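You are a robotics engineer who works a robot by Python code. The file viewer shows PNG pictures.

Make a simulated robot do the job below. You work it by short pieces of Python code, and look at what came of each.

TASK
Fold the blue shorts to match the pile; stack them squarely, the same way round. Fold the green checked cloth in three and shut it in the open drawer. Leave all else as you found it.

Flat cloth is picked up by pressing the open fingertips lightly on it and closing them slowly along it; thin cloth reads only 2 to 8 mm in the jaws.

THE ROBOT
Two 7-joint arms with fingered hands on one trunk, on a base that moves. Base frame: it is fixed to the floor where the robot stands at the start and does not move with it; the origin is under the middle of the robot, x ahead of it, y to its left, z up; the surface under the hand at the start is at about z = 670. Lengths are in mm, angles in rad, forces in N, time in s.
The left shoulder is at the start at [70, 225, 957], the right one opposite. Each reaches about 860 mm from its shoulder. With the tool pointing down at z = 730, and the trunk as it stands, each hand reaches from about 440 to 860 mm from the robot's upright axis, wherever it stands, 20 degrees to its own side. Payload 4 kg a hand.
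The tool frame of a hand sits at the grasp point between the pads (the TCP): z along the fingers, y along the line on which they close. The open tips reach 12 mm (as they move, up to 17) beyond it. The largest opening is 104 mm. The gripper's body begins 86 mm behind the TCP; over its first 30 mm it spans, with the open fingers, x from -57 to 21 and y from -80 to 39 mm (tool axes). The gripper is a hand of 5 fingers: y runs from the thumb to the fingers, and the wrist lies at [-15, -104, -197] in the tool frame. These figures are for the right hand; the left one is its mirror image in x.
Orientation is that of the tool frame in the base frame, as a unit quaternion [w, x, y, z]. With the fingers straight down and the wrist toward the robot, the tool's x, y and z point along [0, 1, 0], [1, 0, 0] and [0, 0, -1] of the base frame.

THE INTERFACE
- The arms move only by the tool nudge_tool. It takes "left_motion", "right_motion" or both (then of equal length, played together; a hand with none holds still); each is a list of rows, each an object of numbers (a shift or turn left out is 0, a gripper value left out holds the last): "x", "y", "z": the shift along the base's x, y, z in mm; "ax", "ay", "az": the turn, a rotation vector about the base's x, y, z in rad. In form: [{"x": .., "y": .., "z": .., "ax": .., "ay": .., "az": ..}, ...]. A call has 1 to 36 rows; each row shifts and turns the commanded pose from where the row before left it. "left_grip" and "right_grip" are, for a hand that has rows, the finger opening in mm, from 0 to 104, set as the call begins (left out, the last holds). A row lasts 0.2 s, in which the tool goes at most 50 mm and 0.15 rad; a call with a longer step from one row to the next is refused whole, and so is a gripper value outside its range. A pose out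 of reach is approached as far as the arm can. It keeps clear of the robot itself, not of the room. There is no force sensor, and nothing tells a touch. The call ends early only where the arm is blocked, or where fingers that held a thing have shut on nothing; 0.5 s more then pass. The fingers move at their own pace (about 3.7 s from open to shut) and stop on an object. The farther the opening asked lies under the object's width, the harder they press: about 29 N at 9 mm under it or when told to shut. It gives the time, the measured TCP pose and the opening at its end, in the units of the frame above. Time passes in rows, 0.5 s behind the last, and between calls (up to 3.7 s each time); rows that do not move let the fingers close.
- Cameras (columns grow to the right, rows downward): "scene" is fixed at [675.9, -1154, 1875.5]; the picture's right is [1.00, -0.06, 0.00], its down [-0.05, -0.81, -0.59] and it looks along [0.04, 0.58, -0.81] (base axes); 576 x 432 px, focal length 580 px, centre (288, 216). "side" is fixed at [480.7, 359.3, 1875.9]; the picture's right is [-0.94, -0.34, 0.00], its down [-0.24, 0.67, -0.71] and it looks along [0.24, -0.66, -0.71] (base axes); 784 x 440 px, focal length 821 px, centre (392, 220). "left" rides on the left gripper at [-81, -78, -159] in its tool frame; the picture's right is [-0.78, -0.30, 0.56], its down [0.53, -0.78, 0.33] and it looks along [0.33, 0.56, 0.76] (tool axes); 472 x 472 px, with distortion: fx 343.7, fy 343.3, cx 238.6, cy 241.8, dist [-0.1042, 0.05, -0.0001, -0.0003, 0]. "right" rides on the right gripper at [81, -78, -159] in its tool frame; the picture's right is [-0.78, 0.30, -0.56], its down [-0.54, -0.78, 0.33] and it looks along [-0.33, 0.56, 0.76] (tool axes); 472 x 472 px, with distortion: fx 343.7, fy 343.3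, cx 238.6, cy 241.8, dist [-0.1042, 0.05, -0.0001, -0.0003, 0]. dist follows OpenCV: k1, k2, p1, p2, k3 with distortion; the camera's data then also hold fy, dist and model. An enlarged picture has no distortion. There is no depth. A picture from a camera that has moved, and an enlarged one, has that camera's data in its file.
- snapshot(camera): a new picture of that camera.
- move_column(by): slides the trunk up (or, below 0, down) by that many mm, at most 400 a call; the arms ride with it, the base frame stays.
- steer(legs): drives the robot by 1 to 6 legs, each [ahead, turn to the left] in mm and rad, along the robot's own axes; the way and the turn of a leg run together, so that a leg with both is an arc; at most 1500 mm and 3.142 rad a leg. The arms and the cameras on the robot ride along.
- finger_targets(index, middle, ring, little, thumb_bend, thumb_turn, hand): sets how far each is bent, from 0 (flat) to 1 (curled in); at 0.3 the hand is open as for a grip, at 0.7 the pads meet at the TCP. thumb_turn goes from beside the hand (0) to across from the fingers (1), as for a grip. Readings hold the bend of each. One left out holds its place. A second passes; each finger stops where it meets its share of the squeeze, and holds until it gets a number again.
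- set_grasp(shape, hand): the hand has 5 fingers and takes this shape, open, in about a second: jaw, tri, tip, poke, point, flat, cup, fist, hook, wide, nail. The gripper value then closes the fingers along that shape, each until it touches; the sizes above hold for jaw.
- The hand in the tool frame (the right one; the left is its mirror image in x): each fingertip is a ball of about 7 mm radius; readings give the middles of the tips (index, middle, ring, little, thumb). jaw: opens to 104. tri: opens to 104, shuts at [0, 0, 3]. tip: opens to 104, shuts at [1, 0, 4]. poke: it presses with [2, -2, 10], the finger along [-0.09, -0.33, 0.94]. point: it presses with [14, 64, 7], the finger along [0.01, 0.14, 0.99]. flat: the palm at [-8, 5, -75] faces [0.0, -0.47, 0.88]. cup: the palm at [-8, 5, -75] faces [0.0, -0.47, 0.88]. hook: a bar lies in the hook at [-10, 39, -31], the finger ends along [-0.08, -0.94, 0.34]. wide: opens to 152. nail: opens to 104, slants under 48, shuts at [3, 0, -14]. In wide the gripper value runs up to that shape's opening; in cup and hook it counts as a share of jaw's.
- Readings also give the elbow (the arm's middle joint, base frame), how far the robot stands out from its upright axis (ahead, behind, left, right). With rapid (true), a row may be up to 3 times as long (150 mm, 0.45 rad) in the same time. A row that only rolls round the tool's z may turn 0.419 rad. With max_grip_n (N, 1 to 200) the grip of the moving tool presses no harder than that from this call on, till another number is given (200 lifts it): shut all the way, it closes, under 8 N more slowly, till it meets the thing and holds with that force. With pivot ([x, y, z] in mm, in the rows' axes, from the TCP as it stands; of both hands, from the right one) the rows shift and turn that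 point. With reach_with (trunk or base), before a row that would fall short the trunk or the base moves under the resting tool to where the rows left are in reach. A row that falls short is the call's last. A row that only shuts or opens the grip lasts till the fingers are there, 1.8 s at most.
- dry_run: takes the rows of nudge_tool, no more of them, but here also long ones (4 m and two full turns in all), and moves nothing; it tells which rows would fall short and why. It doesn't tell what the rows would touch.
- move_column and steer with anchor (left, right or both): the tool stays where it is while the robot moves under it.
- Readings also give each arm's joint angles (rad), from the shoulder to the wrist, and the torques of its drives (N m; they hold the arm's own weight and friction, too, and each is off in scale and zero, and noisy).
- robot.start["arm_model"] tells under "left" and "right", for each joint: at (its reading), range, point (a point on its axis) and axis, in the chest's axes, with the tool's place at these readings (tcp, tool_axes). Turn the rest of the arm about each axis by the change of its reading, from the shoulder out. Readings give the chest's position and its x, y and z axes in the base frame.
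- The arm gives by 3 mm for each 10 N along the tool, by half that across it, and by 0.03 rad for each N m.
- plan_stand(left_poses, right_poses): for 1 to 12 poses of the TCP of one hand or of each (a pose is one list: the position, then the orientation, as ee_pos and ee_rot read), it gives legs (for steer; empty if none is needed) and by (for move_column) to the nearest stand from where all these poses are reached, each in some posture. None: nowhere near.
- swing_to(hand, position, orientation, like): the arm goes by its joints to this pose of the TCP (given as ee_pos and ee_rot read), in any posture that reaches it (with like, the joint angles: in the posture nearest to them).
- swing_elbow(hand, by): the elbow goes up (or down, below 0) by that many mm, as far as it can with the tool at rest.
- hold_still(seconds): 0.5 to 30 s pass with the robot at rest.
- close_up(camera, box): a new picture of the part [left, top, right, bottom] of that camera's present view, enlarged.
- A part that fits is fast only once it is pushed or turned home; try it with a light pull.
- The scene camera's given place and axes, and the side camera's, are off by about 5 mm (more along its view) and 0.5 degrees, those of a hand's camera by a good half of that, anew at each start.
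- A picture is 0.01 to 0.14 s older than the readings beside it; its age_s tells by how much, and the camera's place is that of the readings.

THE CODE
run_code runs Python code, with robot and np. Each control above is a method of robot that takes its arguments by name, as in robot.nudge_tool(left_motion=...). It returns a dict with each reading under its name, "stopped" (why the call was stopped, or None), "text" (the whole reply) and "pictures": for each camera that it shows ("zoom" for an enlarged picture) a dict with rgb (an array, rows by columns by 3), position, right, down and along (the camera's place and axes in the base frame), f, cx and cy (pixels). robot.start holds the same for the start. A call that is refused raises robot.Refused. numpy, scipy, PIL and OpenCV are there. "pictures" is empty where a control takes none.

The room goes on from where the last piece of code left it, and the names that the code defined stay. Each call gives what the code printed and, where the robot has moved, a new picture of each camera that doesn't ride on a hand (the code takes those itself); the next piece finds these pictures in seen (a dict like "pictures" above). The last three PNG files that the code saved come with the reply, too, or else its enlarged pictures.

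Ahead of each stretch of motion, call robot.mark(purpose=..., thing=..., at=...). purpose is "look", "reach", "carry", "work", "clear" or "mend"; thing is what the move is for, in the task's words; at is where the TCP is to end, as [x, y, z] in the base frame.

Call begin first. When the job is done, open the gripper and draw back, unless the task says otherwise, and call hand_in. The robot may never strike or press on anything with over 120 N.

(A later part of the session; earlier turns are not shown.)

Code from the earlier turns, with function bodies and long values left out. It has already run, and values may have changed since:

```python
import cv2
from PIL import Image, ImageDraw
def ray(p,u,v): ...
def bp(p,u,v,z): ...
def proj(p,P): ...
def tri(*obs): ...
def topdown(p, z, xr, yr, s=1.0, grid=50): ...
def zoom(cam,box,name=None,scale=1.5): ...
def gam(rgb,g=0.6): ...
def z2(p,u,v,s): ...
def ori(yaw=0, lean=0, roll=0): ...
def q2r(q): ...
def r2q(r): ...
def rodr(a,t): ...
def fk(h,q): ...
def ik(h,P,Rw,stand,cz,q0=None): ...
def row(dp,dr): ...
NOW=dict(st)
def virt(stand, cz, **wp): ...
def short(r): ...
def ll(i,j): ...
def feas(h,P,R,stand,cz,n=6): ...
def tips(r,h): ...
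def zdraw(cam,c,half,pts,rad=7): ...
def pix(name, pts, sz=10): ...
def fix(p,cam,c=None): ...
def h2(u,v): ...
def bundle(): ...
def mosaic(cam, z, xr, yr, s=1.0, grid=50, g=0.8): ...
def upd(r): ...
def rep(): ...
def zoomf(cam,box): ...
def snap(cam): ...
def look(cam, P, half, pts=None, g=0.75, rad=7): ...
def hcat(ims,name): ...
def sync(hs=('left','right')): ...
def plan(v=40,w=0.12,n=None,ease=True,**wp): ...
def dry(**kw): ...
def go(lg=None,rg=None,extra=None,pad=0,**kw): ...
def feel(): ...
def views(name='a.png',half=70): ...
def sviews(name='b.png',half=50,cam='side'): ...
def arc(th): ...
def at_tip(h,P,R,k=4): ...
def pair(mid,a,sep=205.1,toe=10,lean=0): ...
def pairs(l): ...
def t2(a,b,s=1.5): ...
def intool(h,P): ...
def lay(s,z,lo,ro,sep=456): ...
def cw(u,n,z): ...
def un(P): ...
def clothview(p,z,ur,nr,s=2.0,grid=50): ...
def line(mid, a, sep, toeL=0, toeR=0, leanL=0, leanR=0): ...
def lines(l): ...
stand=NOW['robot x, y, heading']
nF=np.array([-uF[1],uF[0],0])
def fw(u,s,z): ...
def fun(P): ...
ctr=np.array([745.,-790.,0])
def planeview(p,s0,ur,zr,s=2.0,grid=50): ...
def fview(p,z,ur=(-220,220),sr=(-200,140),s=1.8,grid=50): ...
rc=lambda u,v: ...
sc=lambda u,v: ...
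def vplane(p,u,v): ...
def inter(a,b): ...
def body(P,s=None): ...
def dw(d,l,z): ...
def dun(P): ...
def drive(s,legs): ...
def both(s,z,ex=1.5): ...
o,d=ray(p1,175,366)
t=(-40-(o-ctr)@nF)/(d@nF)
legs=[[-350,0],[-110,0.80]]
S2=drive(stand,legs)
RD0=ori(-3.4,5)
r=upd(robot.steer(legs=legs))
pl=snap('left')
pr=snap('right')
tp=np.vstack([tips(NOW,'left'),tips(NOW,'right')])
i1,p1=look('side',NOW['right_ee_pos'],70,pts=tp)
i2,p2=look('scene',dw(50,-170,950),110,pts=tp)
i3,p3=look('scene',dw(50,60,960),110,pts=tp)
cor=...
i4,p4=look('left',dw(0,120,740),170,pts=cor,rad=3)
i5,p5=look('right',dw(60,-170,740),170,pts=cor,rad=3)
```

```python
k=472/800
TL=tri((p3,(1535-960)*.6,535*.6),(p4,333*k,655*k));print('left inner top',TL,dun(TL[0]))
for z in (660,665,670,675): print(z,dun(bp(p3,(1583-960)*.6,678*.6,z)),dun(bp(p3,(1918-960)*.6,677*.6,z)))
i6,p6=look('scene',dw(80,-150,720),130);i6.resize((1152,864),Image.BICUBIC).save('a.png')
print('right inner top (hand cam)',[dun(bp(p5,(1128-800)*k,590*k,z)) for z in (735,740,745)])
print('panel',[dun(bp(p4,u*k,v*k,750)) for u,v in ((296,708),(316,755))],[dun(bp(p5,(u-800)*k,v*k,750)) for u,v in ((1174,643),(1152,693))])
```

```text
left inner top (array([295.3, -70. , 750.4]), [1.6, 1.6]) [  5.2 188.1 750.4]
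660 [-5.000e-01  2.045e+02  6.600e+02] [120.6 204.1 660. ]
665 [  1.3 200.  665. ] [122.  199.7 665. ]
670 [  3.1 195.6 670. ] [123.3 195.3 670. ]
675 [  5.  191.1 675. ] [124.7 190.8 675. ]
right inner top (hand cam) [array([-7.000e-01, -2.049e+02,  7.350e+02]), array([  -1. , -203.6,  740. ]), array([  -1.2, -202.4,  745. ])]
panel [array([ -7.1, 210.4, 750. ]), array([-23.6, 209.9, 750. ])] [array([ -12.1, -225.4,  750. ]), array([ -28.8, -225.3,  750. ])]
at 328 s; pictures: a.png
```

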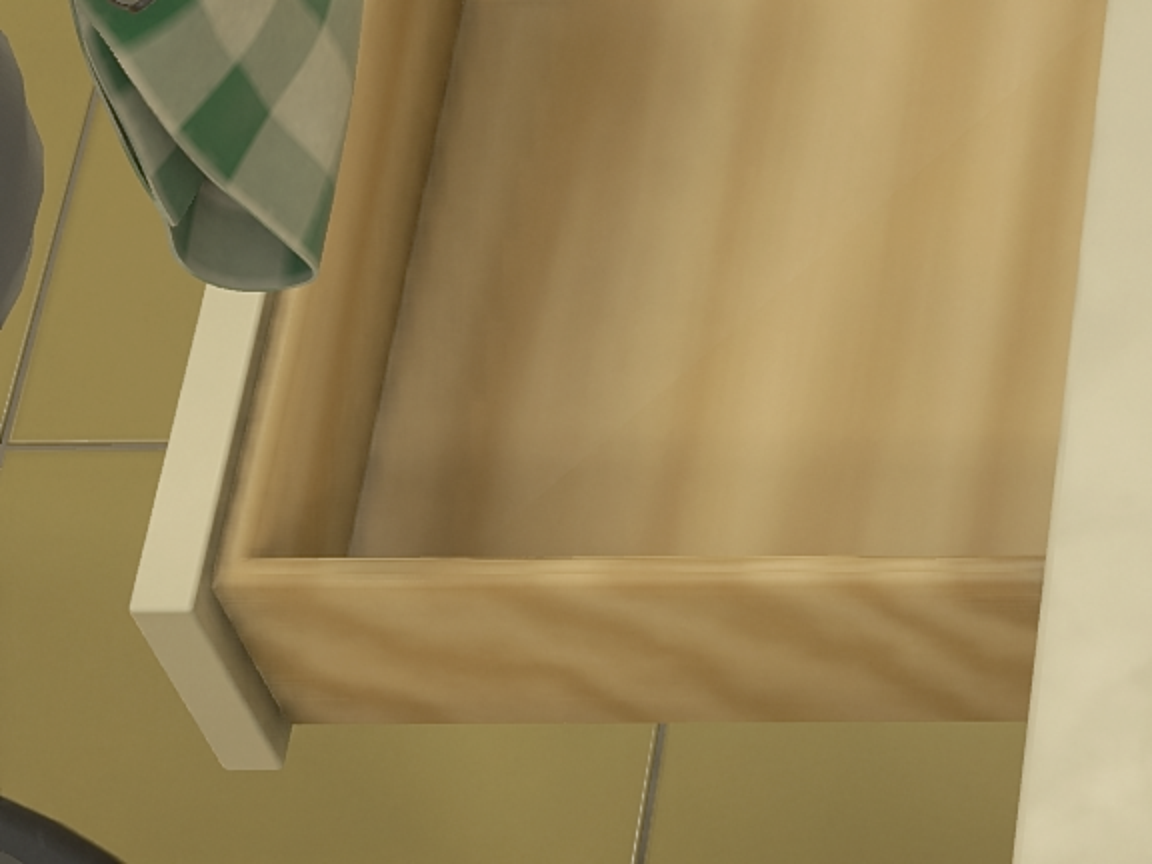

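```python
OD=dw(2.5,-7,0);aDd=-4.0;aD=np.radians(aDd);dD=np.array([np.cos(aD),np.sin(aD),0]);lD=np.array([-dD[1],dD[0],0])
def dpair(l):
    return dict(left=[(dw(d,sep/2,z),ori(aDd,ln,ro)) for d,z,sep,ln,ro in l],right=[(dw(d,-sep/2,z),ori(aDd,ln,-ro)) for d,z,sep,ln,ro in l])
print('roll check: left wrist side offset',(ori(aDd,0,4).apply([0,0,-100])@lD).round(1))
l1=[(56,935,272,3,0),(52,885,272,5,0),(38,828,272,8,0),(62,812,272,9,0),(88,792,272,11,1)]
l2=[(140,740,271,16,3),(186,693,270,20,4)]
if dry(**dpair(l1+l2),v=25):
    go(**dpair(l1),v=22,pad=1)
    i2,p2=look('scene',dw(80,0,740),170);i1,p1=look('side',dw(80,-120,740),120)
    i2.resize((1152,864),Image.BICUBIC).save('a.png');i1.save('c.png')
    pl=snap('left');pr=snap('right')
    hcat([Image.fromarray(gam(pl['rgb'],.7)).resize((800,800),Image.BICUBIC),Image.fromarray(gam(pr['rgb'],.7)).resize((800,800),Image.BICUBIC)],'b.png')
```

```text
roll check: left wrist side offset -7.0
dry 18 rows: every row is in reach
left at [379.0, -136.4, 792.0] err [ 0.6 -1.3 -0. ] rot 0.2 w 0.0
right at [360.0, -406.6, 791.5] err [ 0.6 -0.2 -0.5] rot 0.2 w 0.0
at 332 s; pictures: scene, side, a.png, c.png, b.png
```

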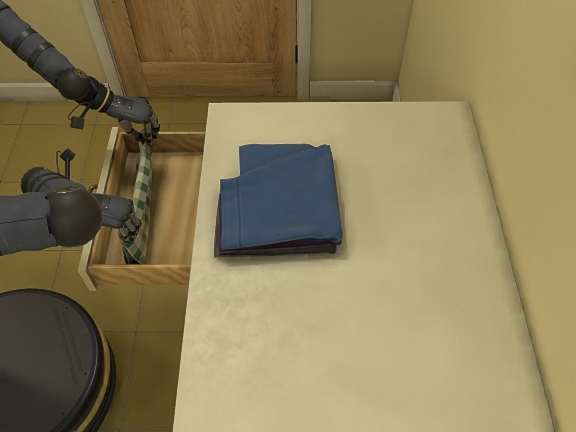

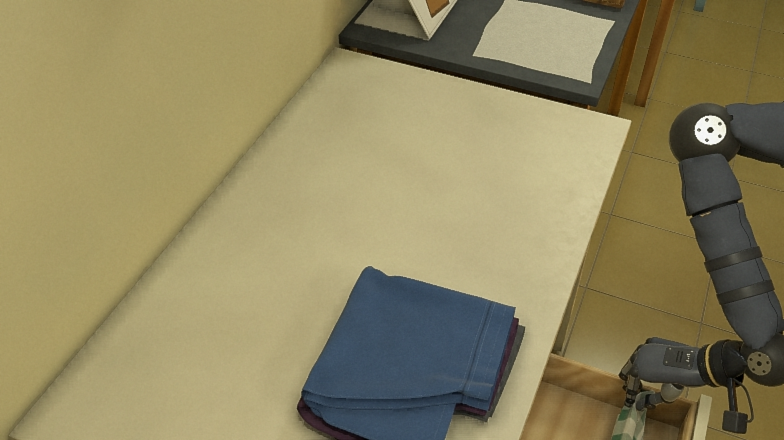

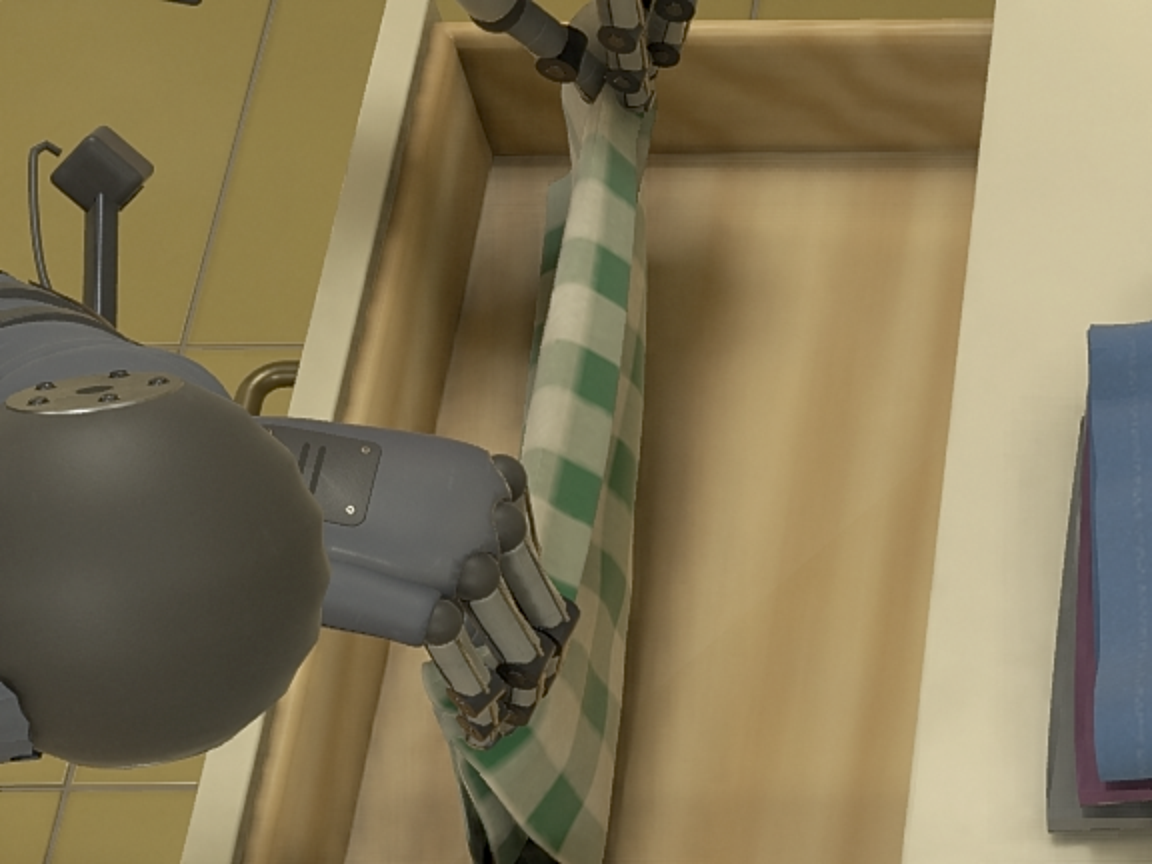

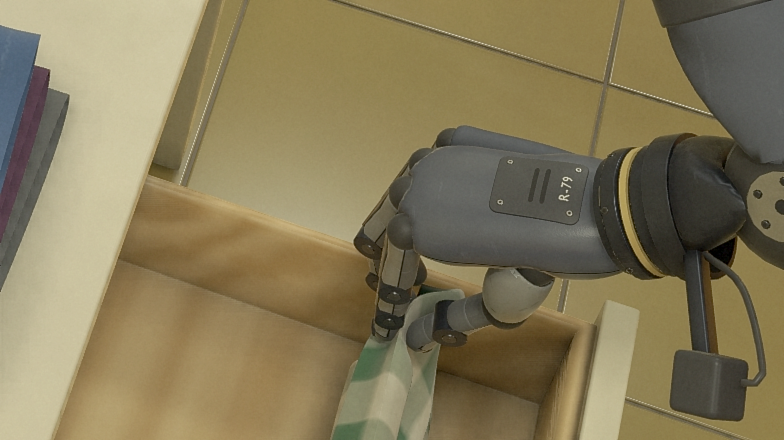

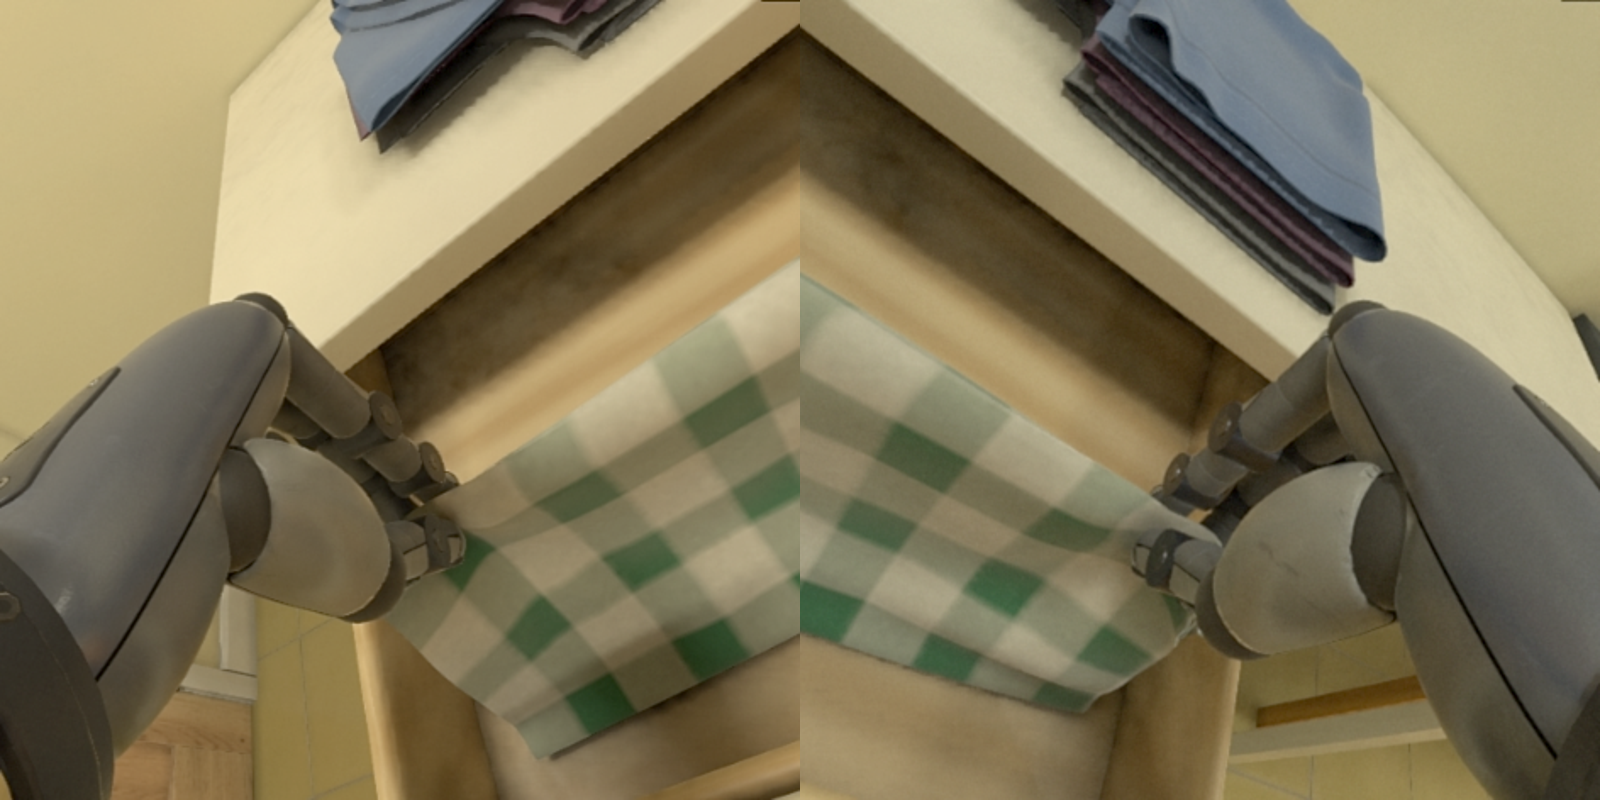

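```python
k=472/800
for z in (677,685): print(z,'L',dun(bp(pl,549*k,757*k,z)),dun(bp(pl,799*k,633*k,z)),'R',dun(bp(pr,288*k,712*k,z)),dun(bp(pr,1*k,632*k,z)))
print('L tri',tri((pl,549*k,757*k),(p2,548/2,186/2)));
i6,p6=look('scene',dw(70,-160,730),70);i7,p7=look('right',dw(60,-150,690),70)
hcat([i6.resize((1013,760),Image.BICUBIC),i7.resize((760,760),Image.BICUBIC)],'a.png')
```

```text
677 L [ 30.4 164.7 677. ] [ 37.1  54.6 677. ] R [  55.1 -176.7  677. ] [ 40.5 -57.7 677. ]
685 L [ 28.9 161.2 685. ] [ 35.3  54.5 685. ] R [  52.9 -172.9  685. ] [ 38.7 -57.6 685. ]
L tri (array([ 322.7, -104.9,  690.6]), [4.0, 4.0])
at 332 s; pictures: a.png
```

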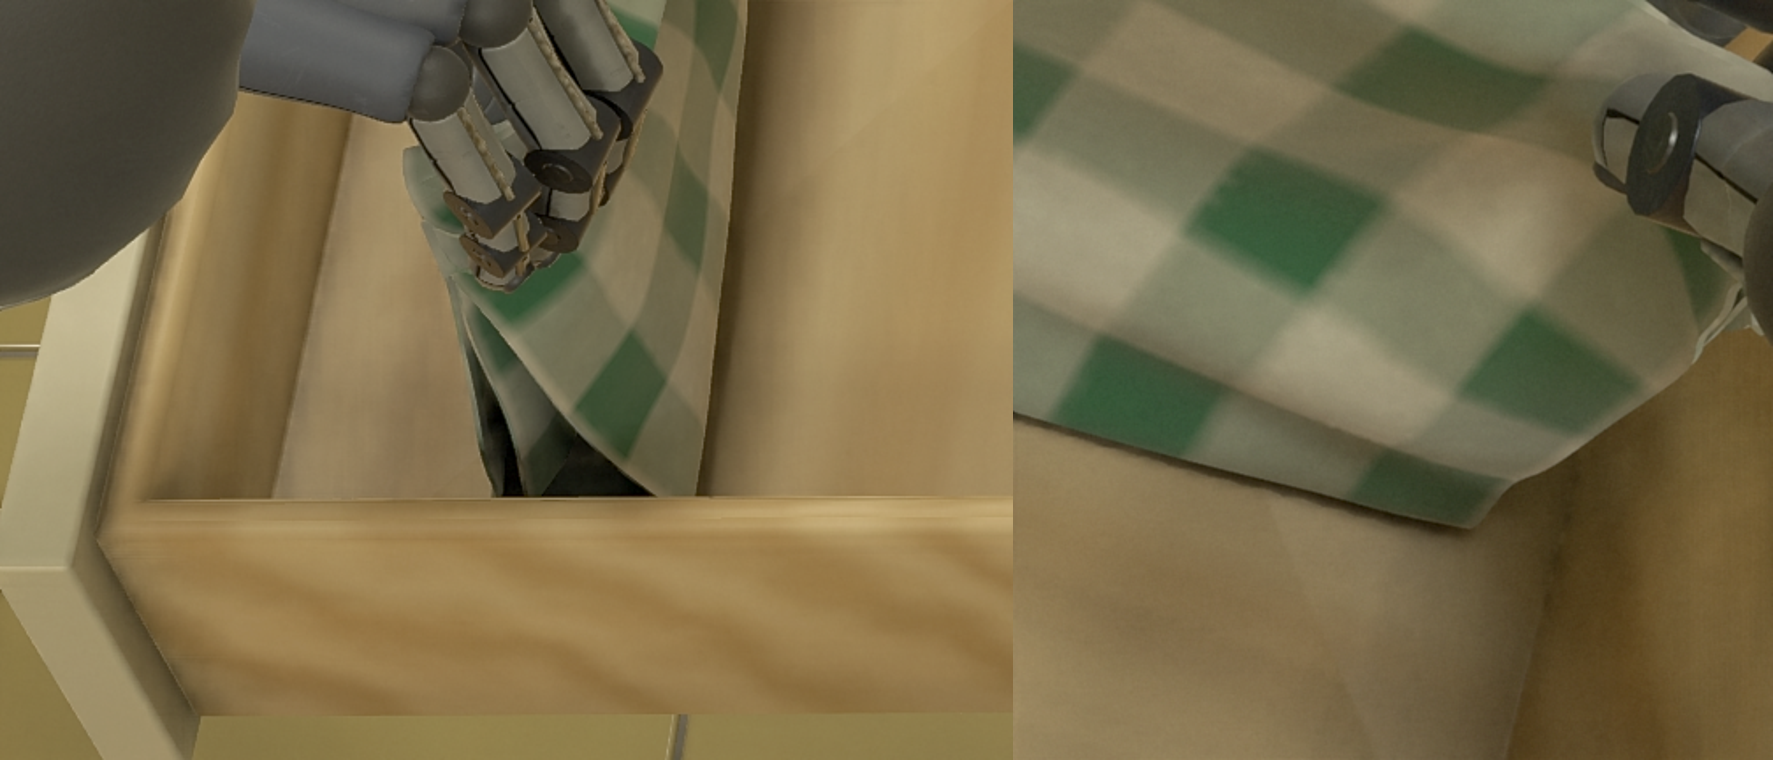

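```python
l2=[(140,744,271,17,3),(178,708,270,23,4),(196,693,270,25,4)]
if dry(**dpair(l2),v=20):
    go(**dpair(l2),v=18,pad=1)
    for h in ('left','right'): print(h,[dun(t) for t in tips(NOW,h)])
    i2,p2=look('scene',dw(120,0,720),170);i1,p1=look('side',dw(150,-120,720),100)
    i2.resize((1152,864),Image.BICUBIC).save('a.png');i1.save('c.png')
    pl=snap('left');pr=snap('right')
    hcat([Image.fromarray(gam(pl['rgb'],.7)).resize((800,800),Image.BICUBIC),Image.fromarray(gam(pr['rgb'],.7)).resize((800,800),Image.BICUBIC)],'b.png')
```

```text
dry 9 rows: every row is in reach
left at [486.2, -144.4, 692.7] err [ 0.2 -0.8 -0.3] rot 0.2 w 0.0
right at [467.3, -413.4, 693.4] err [ 0.1 -0.4  0.4] rot 0.2 w 0.0
left [array([201.1, 127.8, 690.5]), array([201.7, 144.6, 690.4]), array([196.3, 161.3, 694.6]), array([193.2, 176.6, 707.7]), array([187.1, 135.3, 685.1])]
right [array([ 201.7, -128.9,  690.7]), array([ 198.6, -148.2,  691.2]), array([ 195.8, -162.9,  695.2]), array([ 193.3, -176.8,  708.3]), array([ 187.3, -131.9,  686.4])]
at 335 s; pictures: scene, side, a.png, c.png, b.png
```

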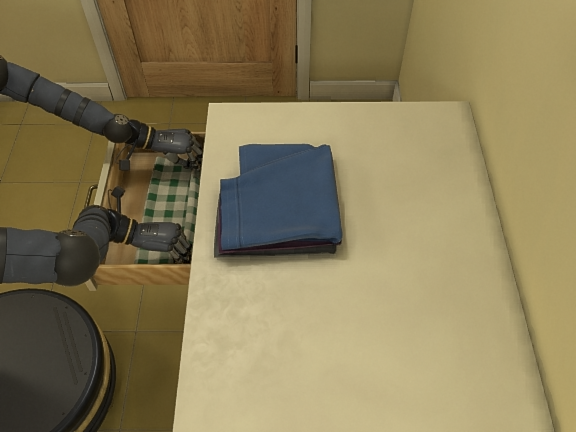

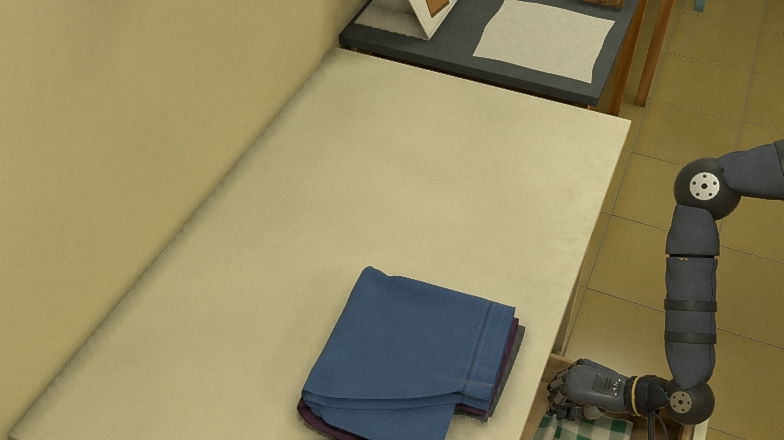

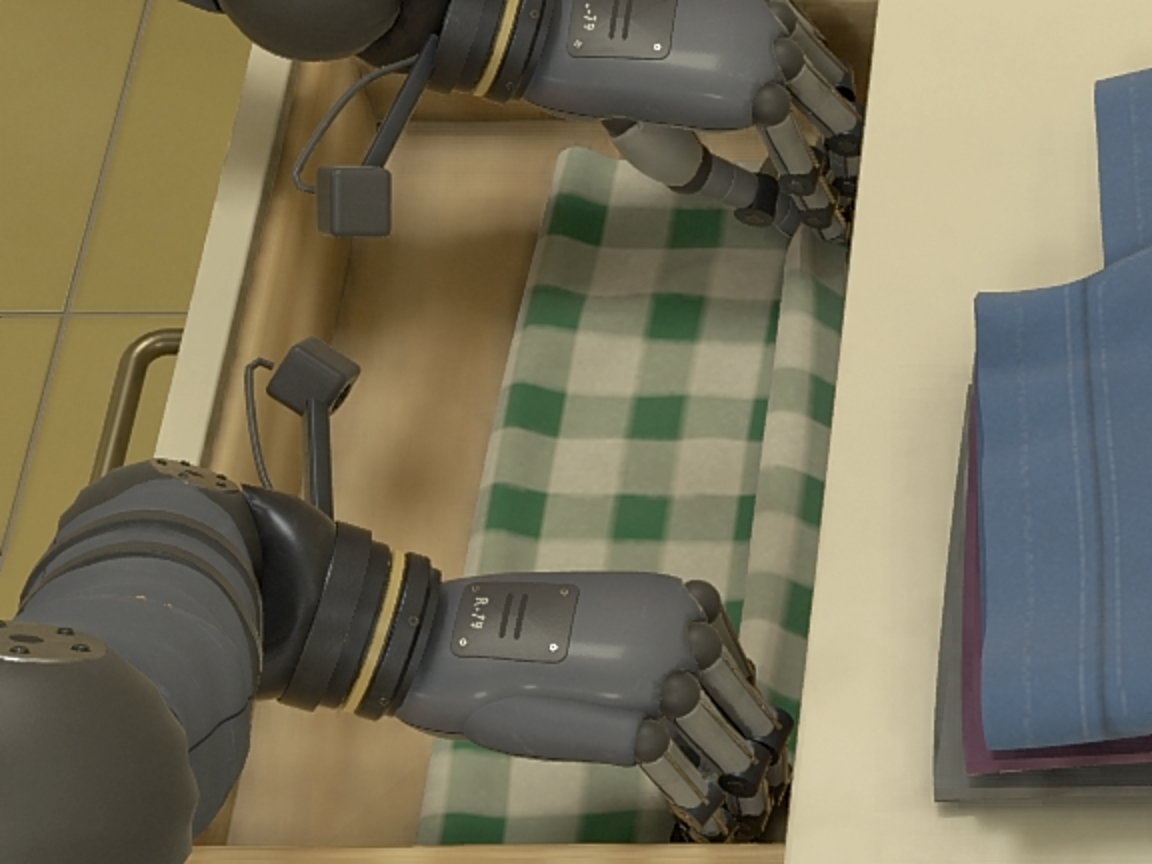

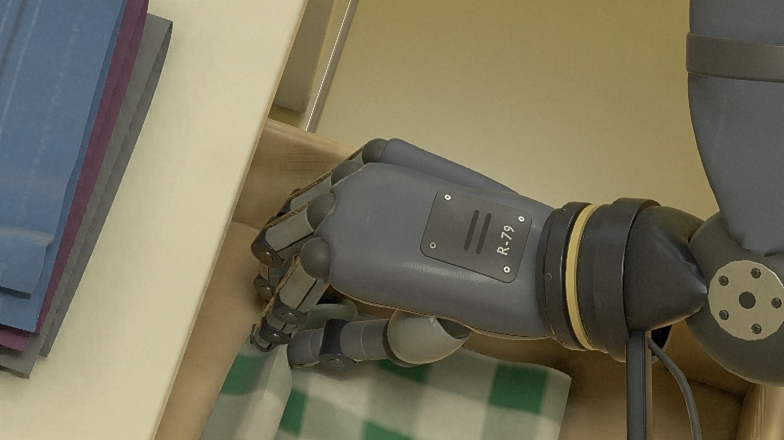

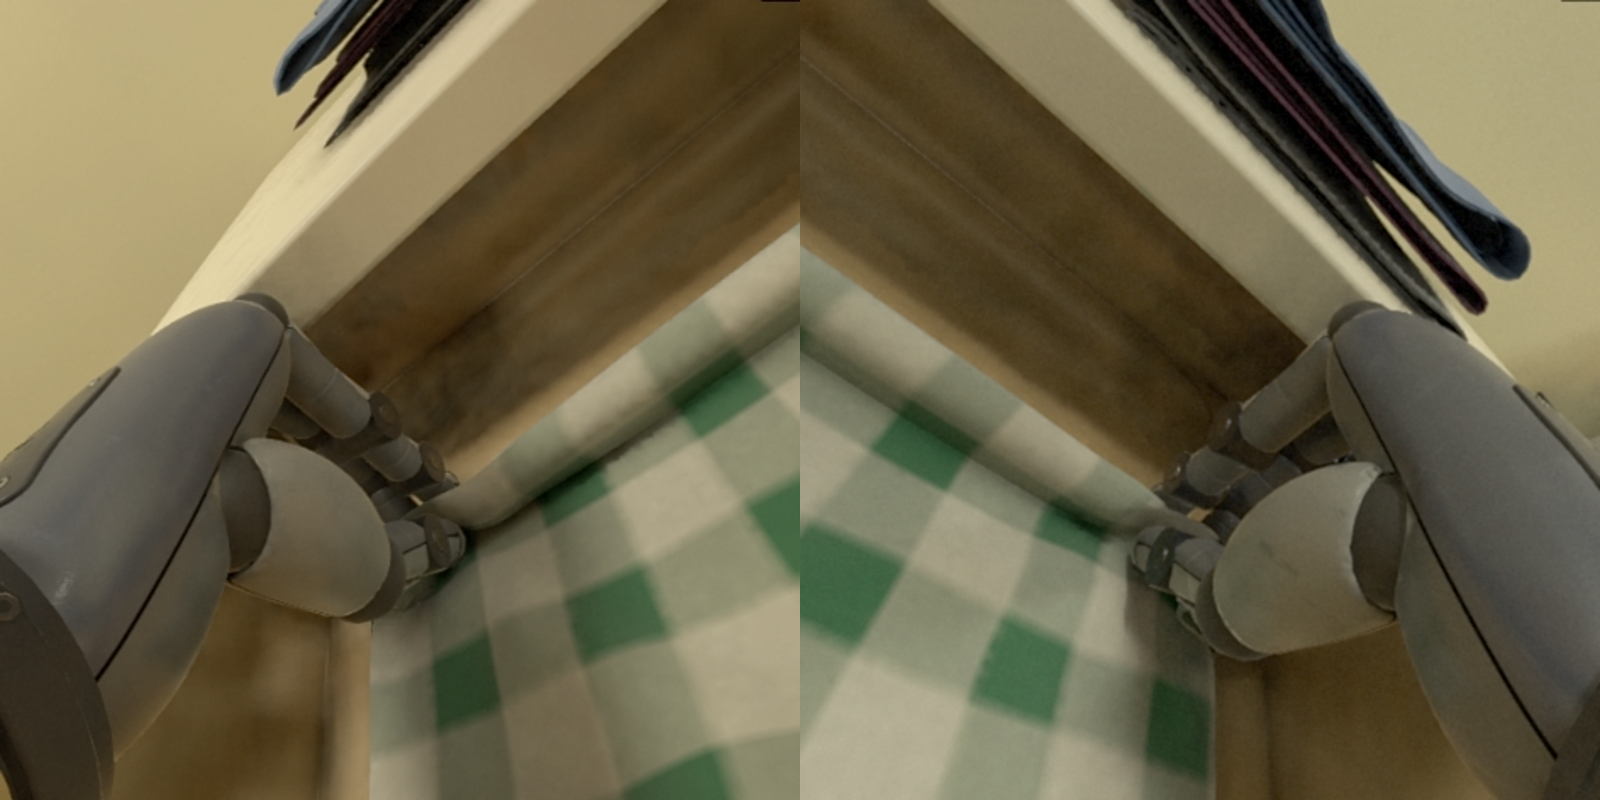

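```python
robot.mark(purpose='clear',thing='green checked cloth',at=[float(v) for v in dw(130,135,820)])
go(lg=26,rg=26,**dpair([(199,699,268,29,4)]),n=5,ease=False)
for h in ('left','right'): print(h,[dun(t) for t in tips(NOW,h)])
i2,p2=look('scene',dw(120,0,720),170);i1,p1=look('side',dw(150,-120,720),100)
i2.resize((1152,864),Image.BICUBIC).save('a.png');i1.save('c.png')
pl=snap('left');pr=snap('right')
hcat([Image.fromarray(gam(pl['rgb'],.7)).resize((800,800),Image.BICUBIC),Image.fromarray(gam(pr['rgb'],.7)).resize((800,800),Image.BICUBIC)],'b.png')
```

```text
left at [488.8, -144.2, 696.5] err [-0.1  0.6 -2.5] rot 0.4 w 25.6
right at [469.7, -411.8, 697.5] err [-0.5  0.4 -1.5] rot 0.3 w 26.4
left [array([218.3, 129.3, 702.3]), array([216.2, 145.3, 703.3]), array([217.7, 161.6, 707.8]), array([212. , 176.3, 720.1]), array([181.6, 134.8, 684.7])]
right [array([ 218.4, -128.1,  703.1]), array([ 215.7, -144.3,  703.7]), array([ 216.6, -159.8,  708.9]), array([ 212.9, -174.2,  722.6]), array([ 181.9, -135. ,  684.3])]
at 336 s; pictures: scene, side, a.png, c.png, b.png
```

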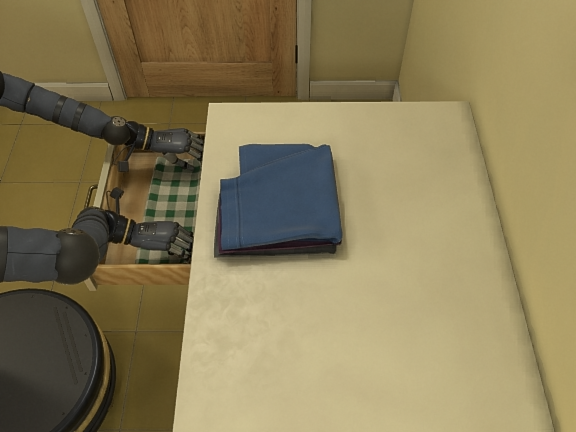

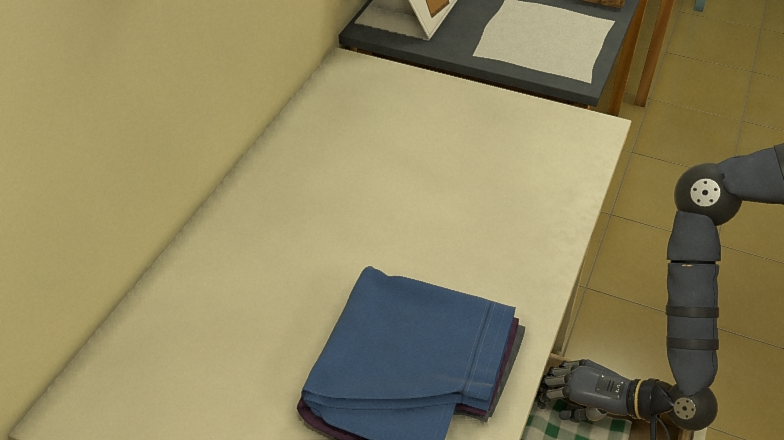

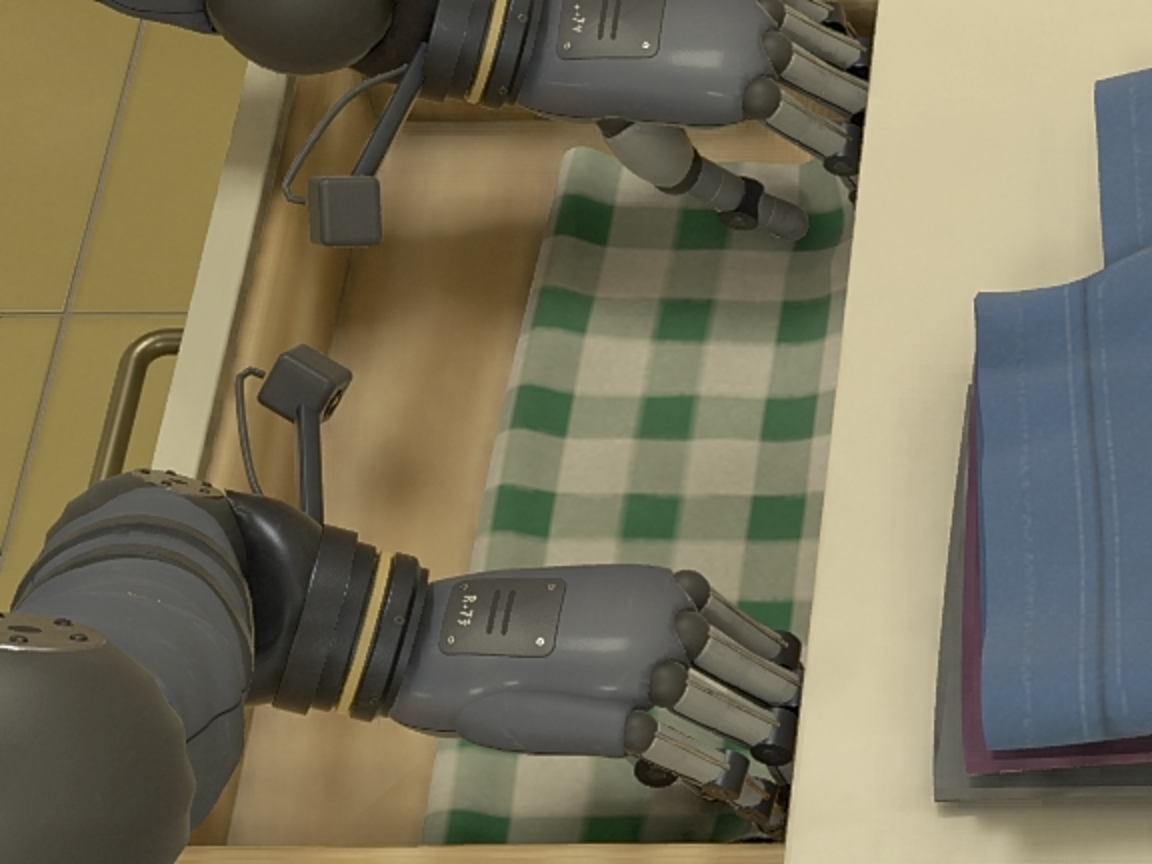

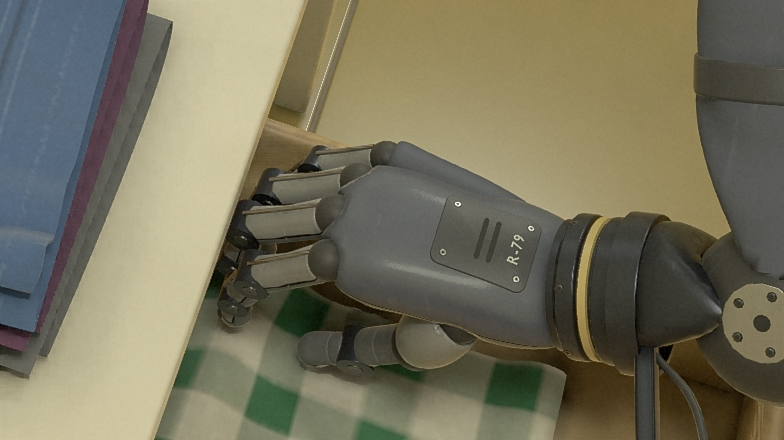

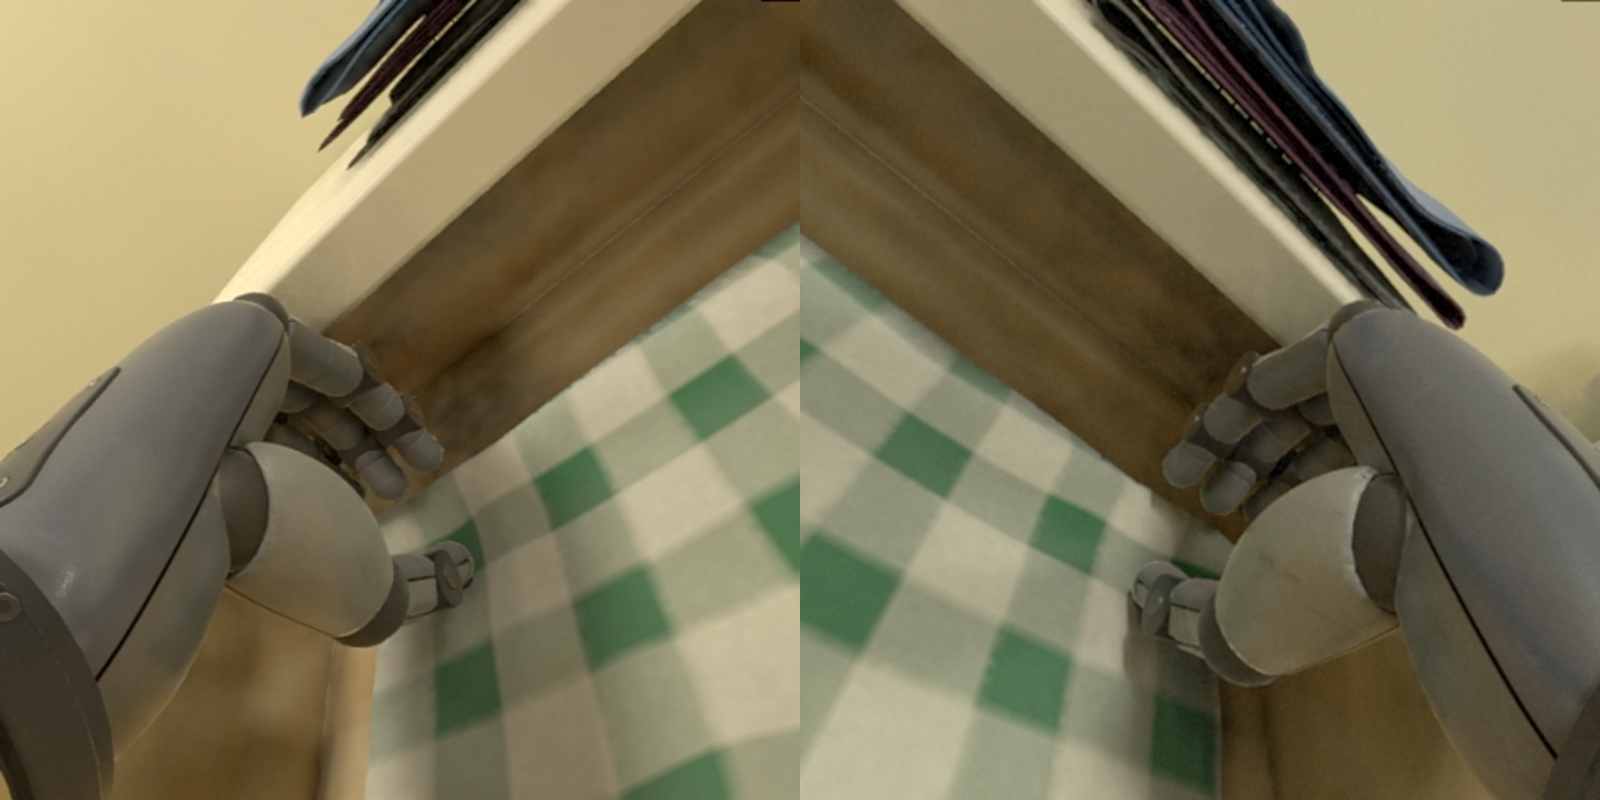

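```python
def dview(p,z,dr=(-30,290),lr=(-220,220),s=1.8,grid=50,g=.65):
    ls=np.arange(lr[1],lr[0],-1/s);ds=np.arange(dr[1],dr[0],-1/s)
    L_,D_=np.meshgrid(ls,ds)
    P=OD[None,:]+D_.ravel()[:,None]*dD+L_.ravel()[:,None]*lD+np.array([0,0,z])
    uv=proj(p,P).reshape(L_.shape+(2,)).astype(np.float32);uv=np.nan_to_num(uv,nan=-100)
    im=Image.fromarray(cv2.remap(np.ascontiguousarray(gam(p['rgb'],g)),uv[...,0],uv[...,1],cv2.INTER_CUBIC)).convert('RGB')
    d=ImageDraw.Draw(im,'RGBA')
    for z_ in range(int(np.ceil(dr[0]/grid)*grid),int(dr[1])+1,grid):
        r=(dr[1]-z_)*s;d.line([(0,r),(im.width,r)],fill=(255,0,0,70));d.text((2,r-11),str(z_),fill=(255,0,0,255))
    for u in range(int(np.ceil(lr[0]/grid)*grid),int(lr[1])+1,grid):
        c=(lr[1]-u)*s;d.line([(c,0),(c,im.height)],fill=(255,0,0,70));d.text((c+2,2),str(u),fill=(255,0,0,255))
    return im
i3,p3=look('left',dw(220,80,685),70,g=.6);i4,p4=look('right',dw(220,-80,685),70,g=.6)
hcat([i3.resize((800,800),Image.BICUBIC),i4.resize((800,800),Image.BICUBIC)],'a.png')
hcat([dview(pl,680),dview(pr,680)],'b.png')
i1,p1=look('side',dw(210,-120,690),45,g=.6);i1.resize((1176,660),Image.BICUBIC).save('c.png')
```

```text
at 336 s; pictures: a.png, b.png, c.png
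```

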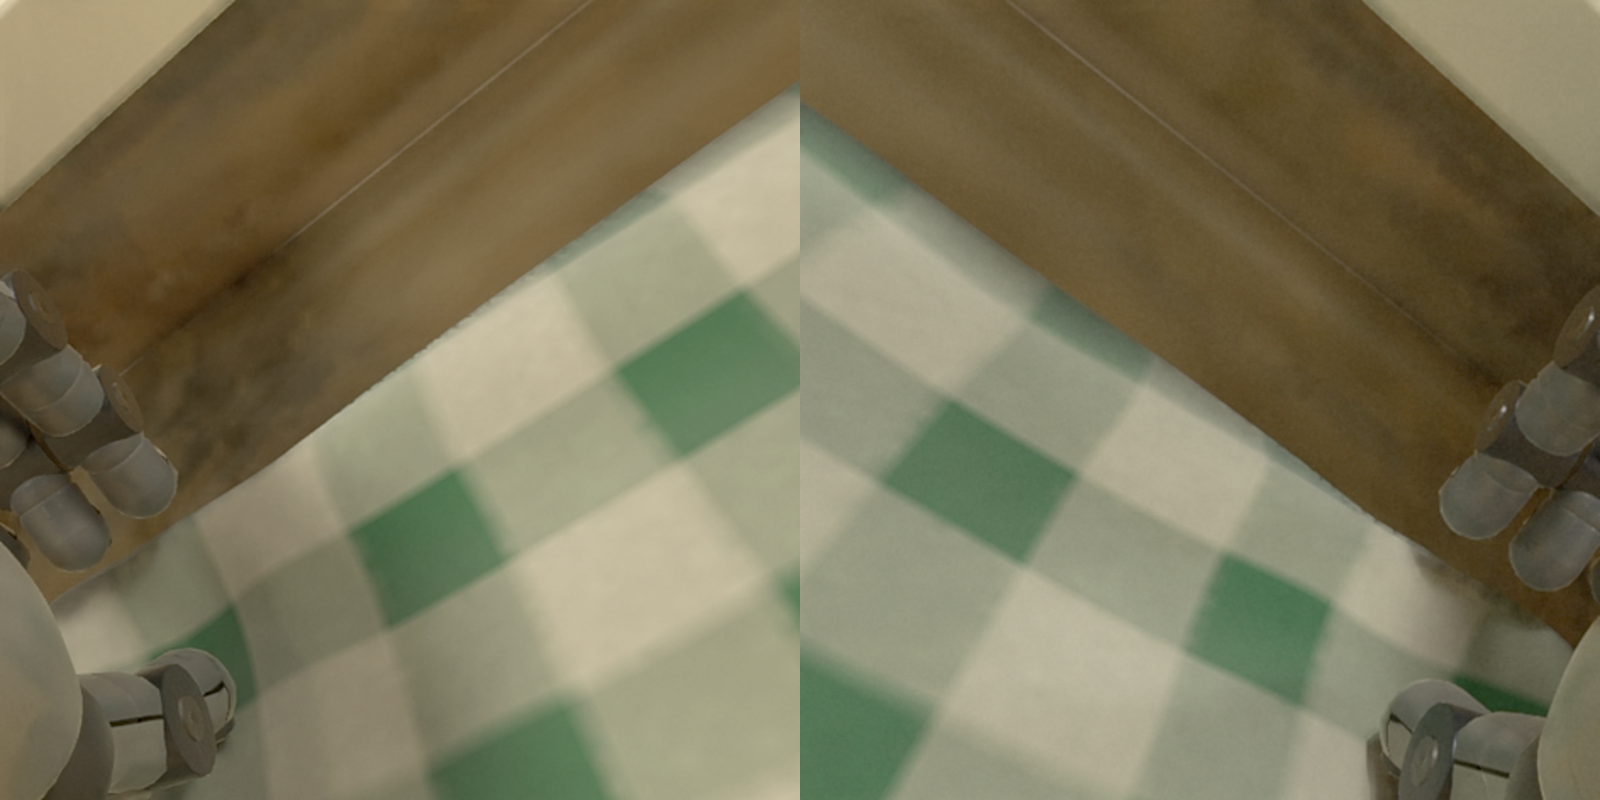

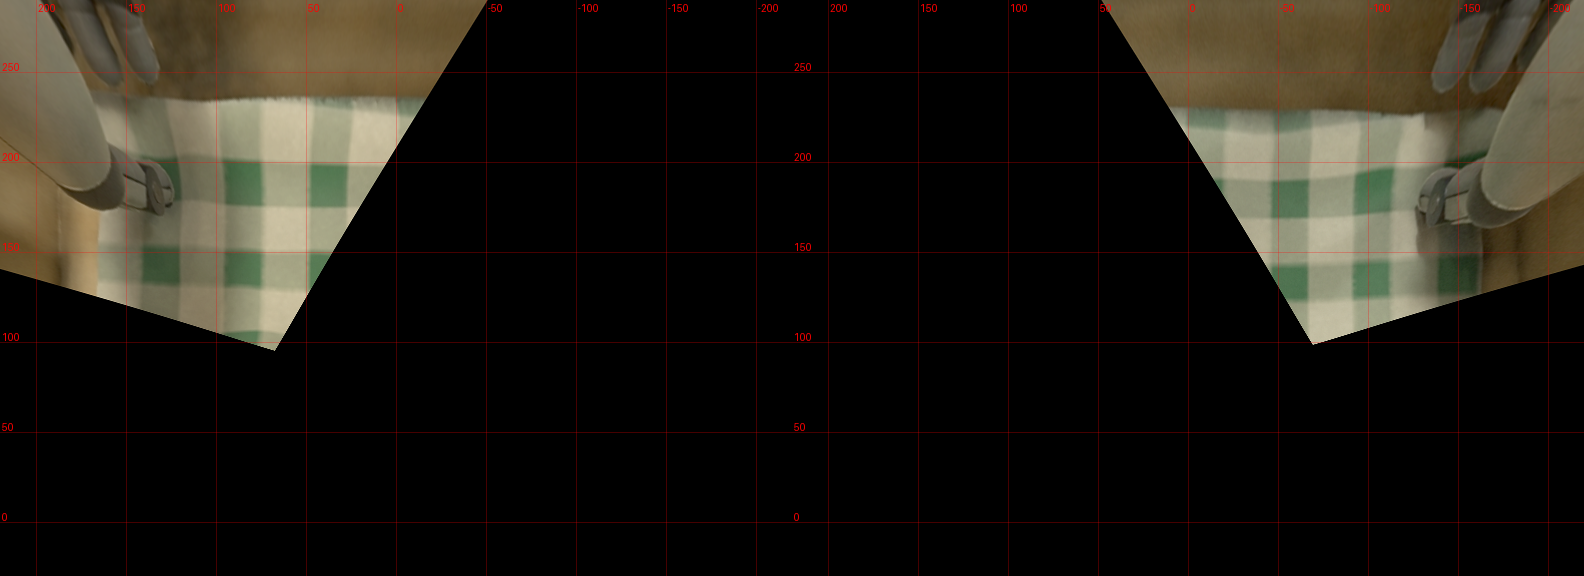

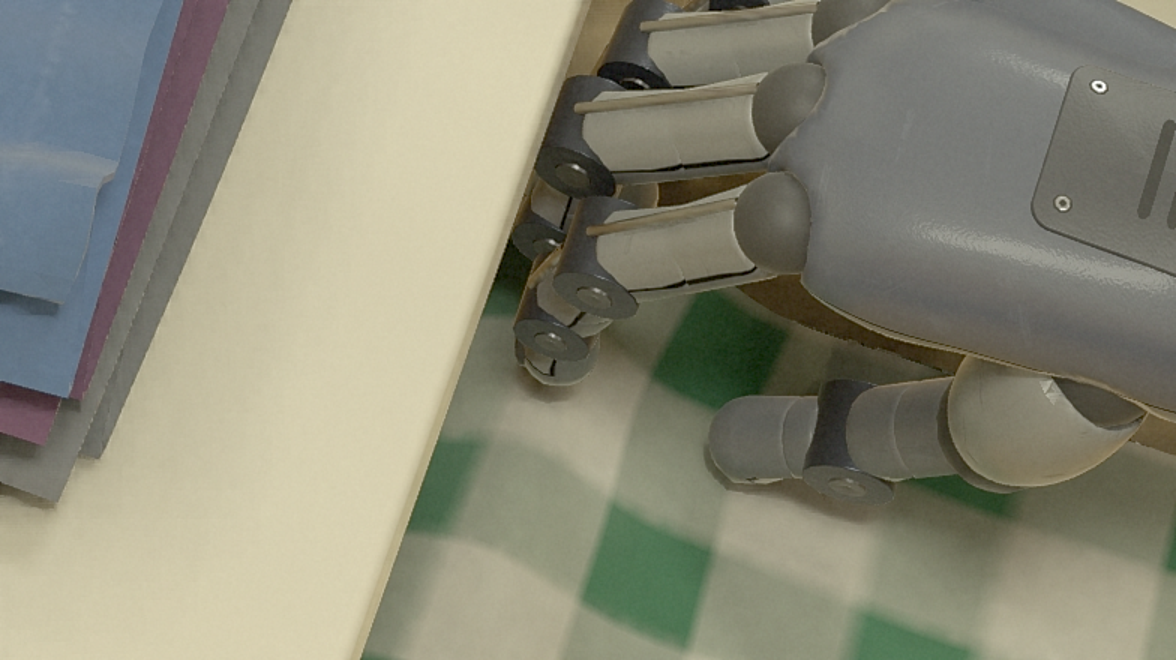

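```python
l=[(190,703,268,27,4),(172,725,268,25,4),(150,790,270,22,3),(120,860,290,22,0)]
if dry(**dpair(l),v=25):
    go(**dpair(l),v=22)
    i2,p2=look('scene',dw(120,0,720),190);i1,p1=look('side',dw(150,-120,720),100)
    i2.resize((1152,864),Image.BICUBIC).save('a.png')
    pl=snap('left');pr=snap('right')
    hcat([Image.fromarray(gam(pl['rgb'],.7)).resize((800,800),Image.BICUBIC),Image.fromarray(gam(pr['rgb'],.7)).resize((800,800),Image.BICUBIC)],'b.png')
    hcat([dview(p2,680),i1],'c.png')
```

```text
dry 9 rows: every row is in reach
left at [411.1, -128.2, 859.6] err [ 0.2  0.2 -0.4] rot 0.2 w 26.7
right at [390.3, -417.8, 860.4] err [-0.4 -0.1  0.4] rot 0.2 w 27.4
at 338 s; pictures: scene, side, a.png, b.png, c.png
```

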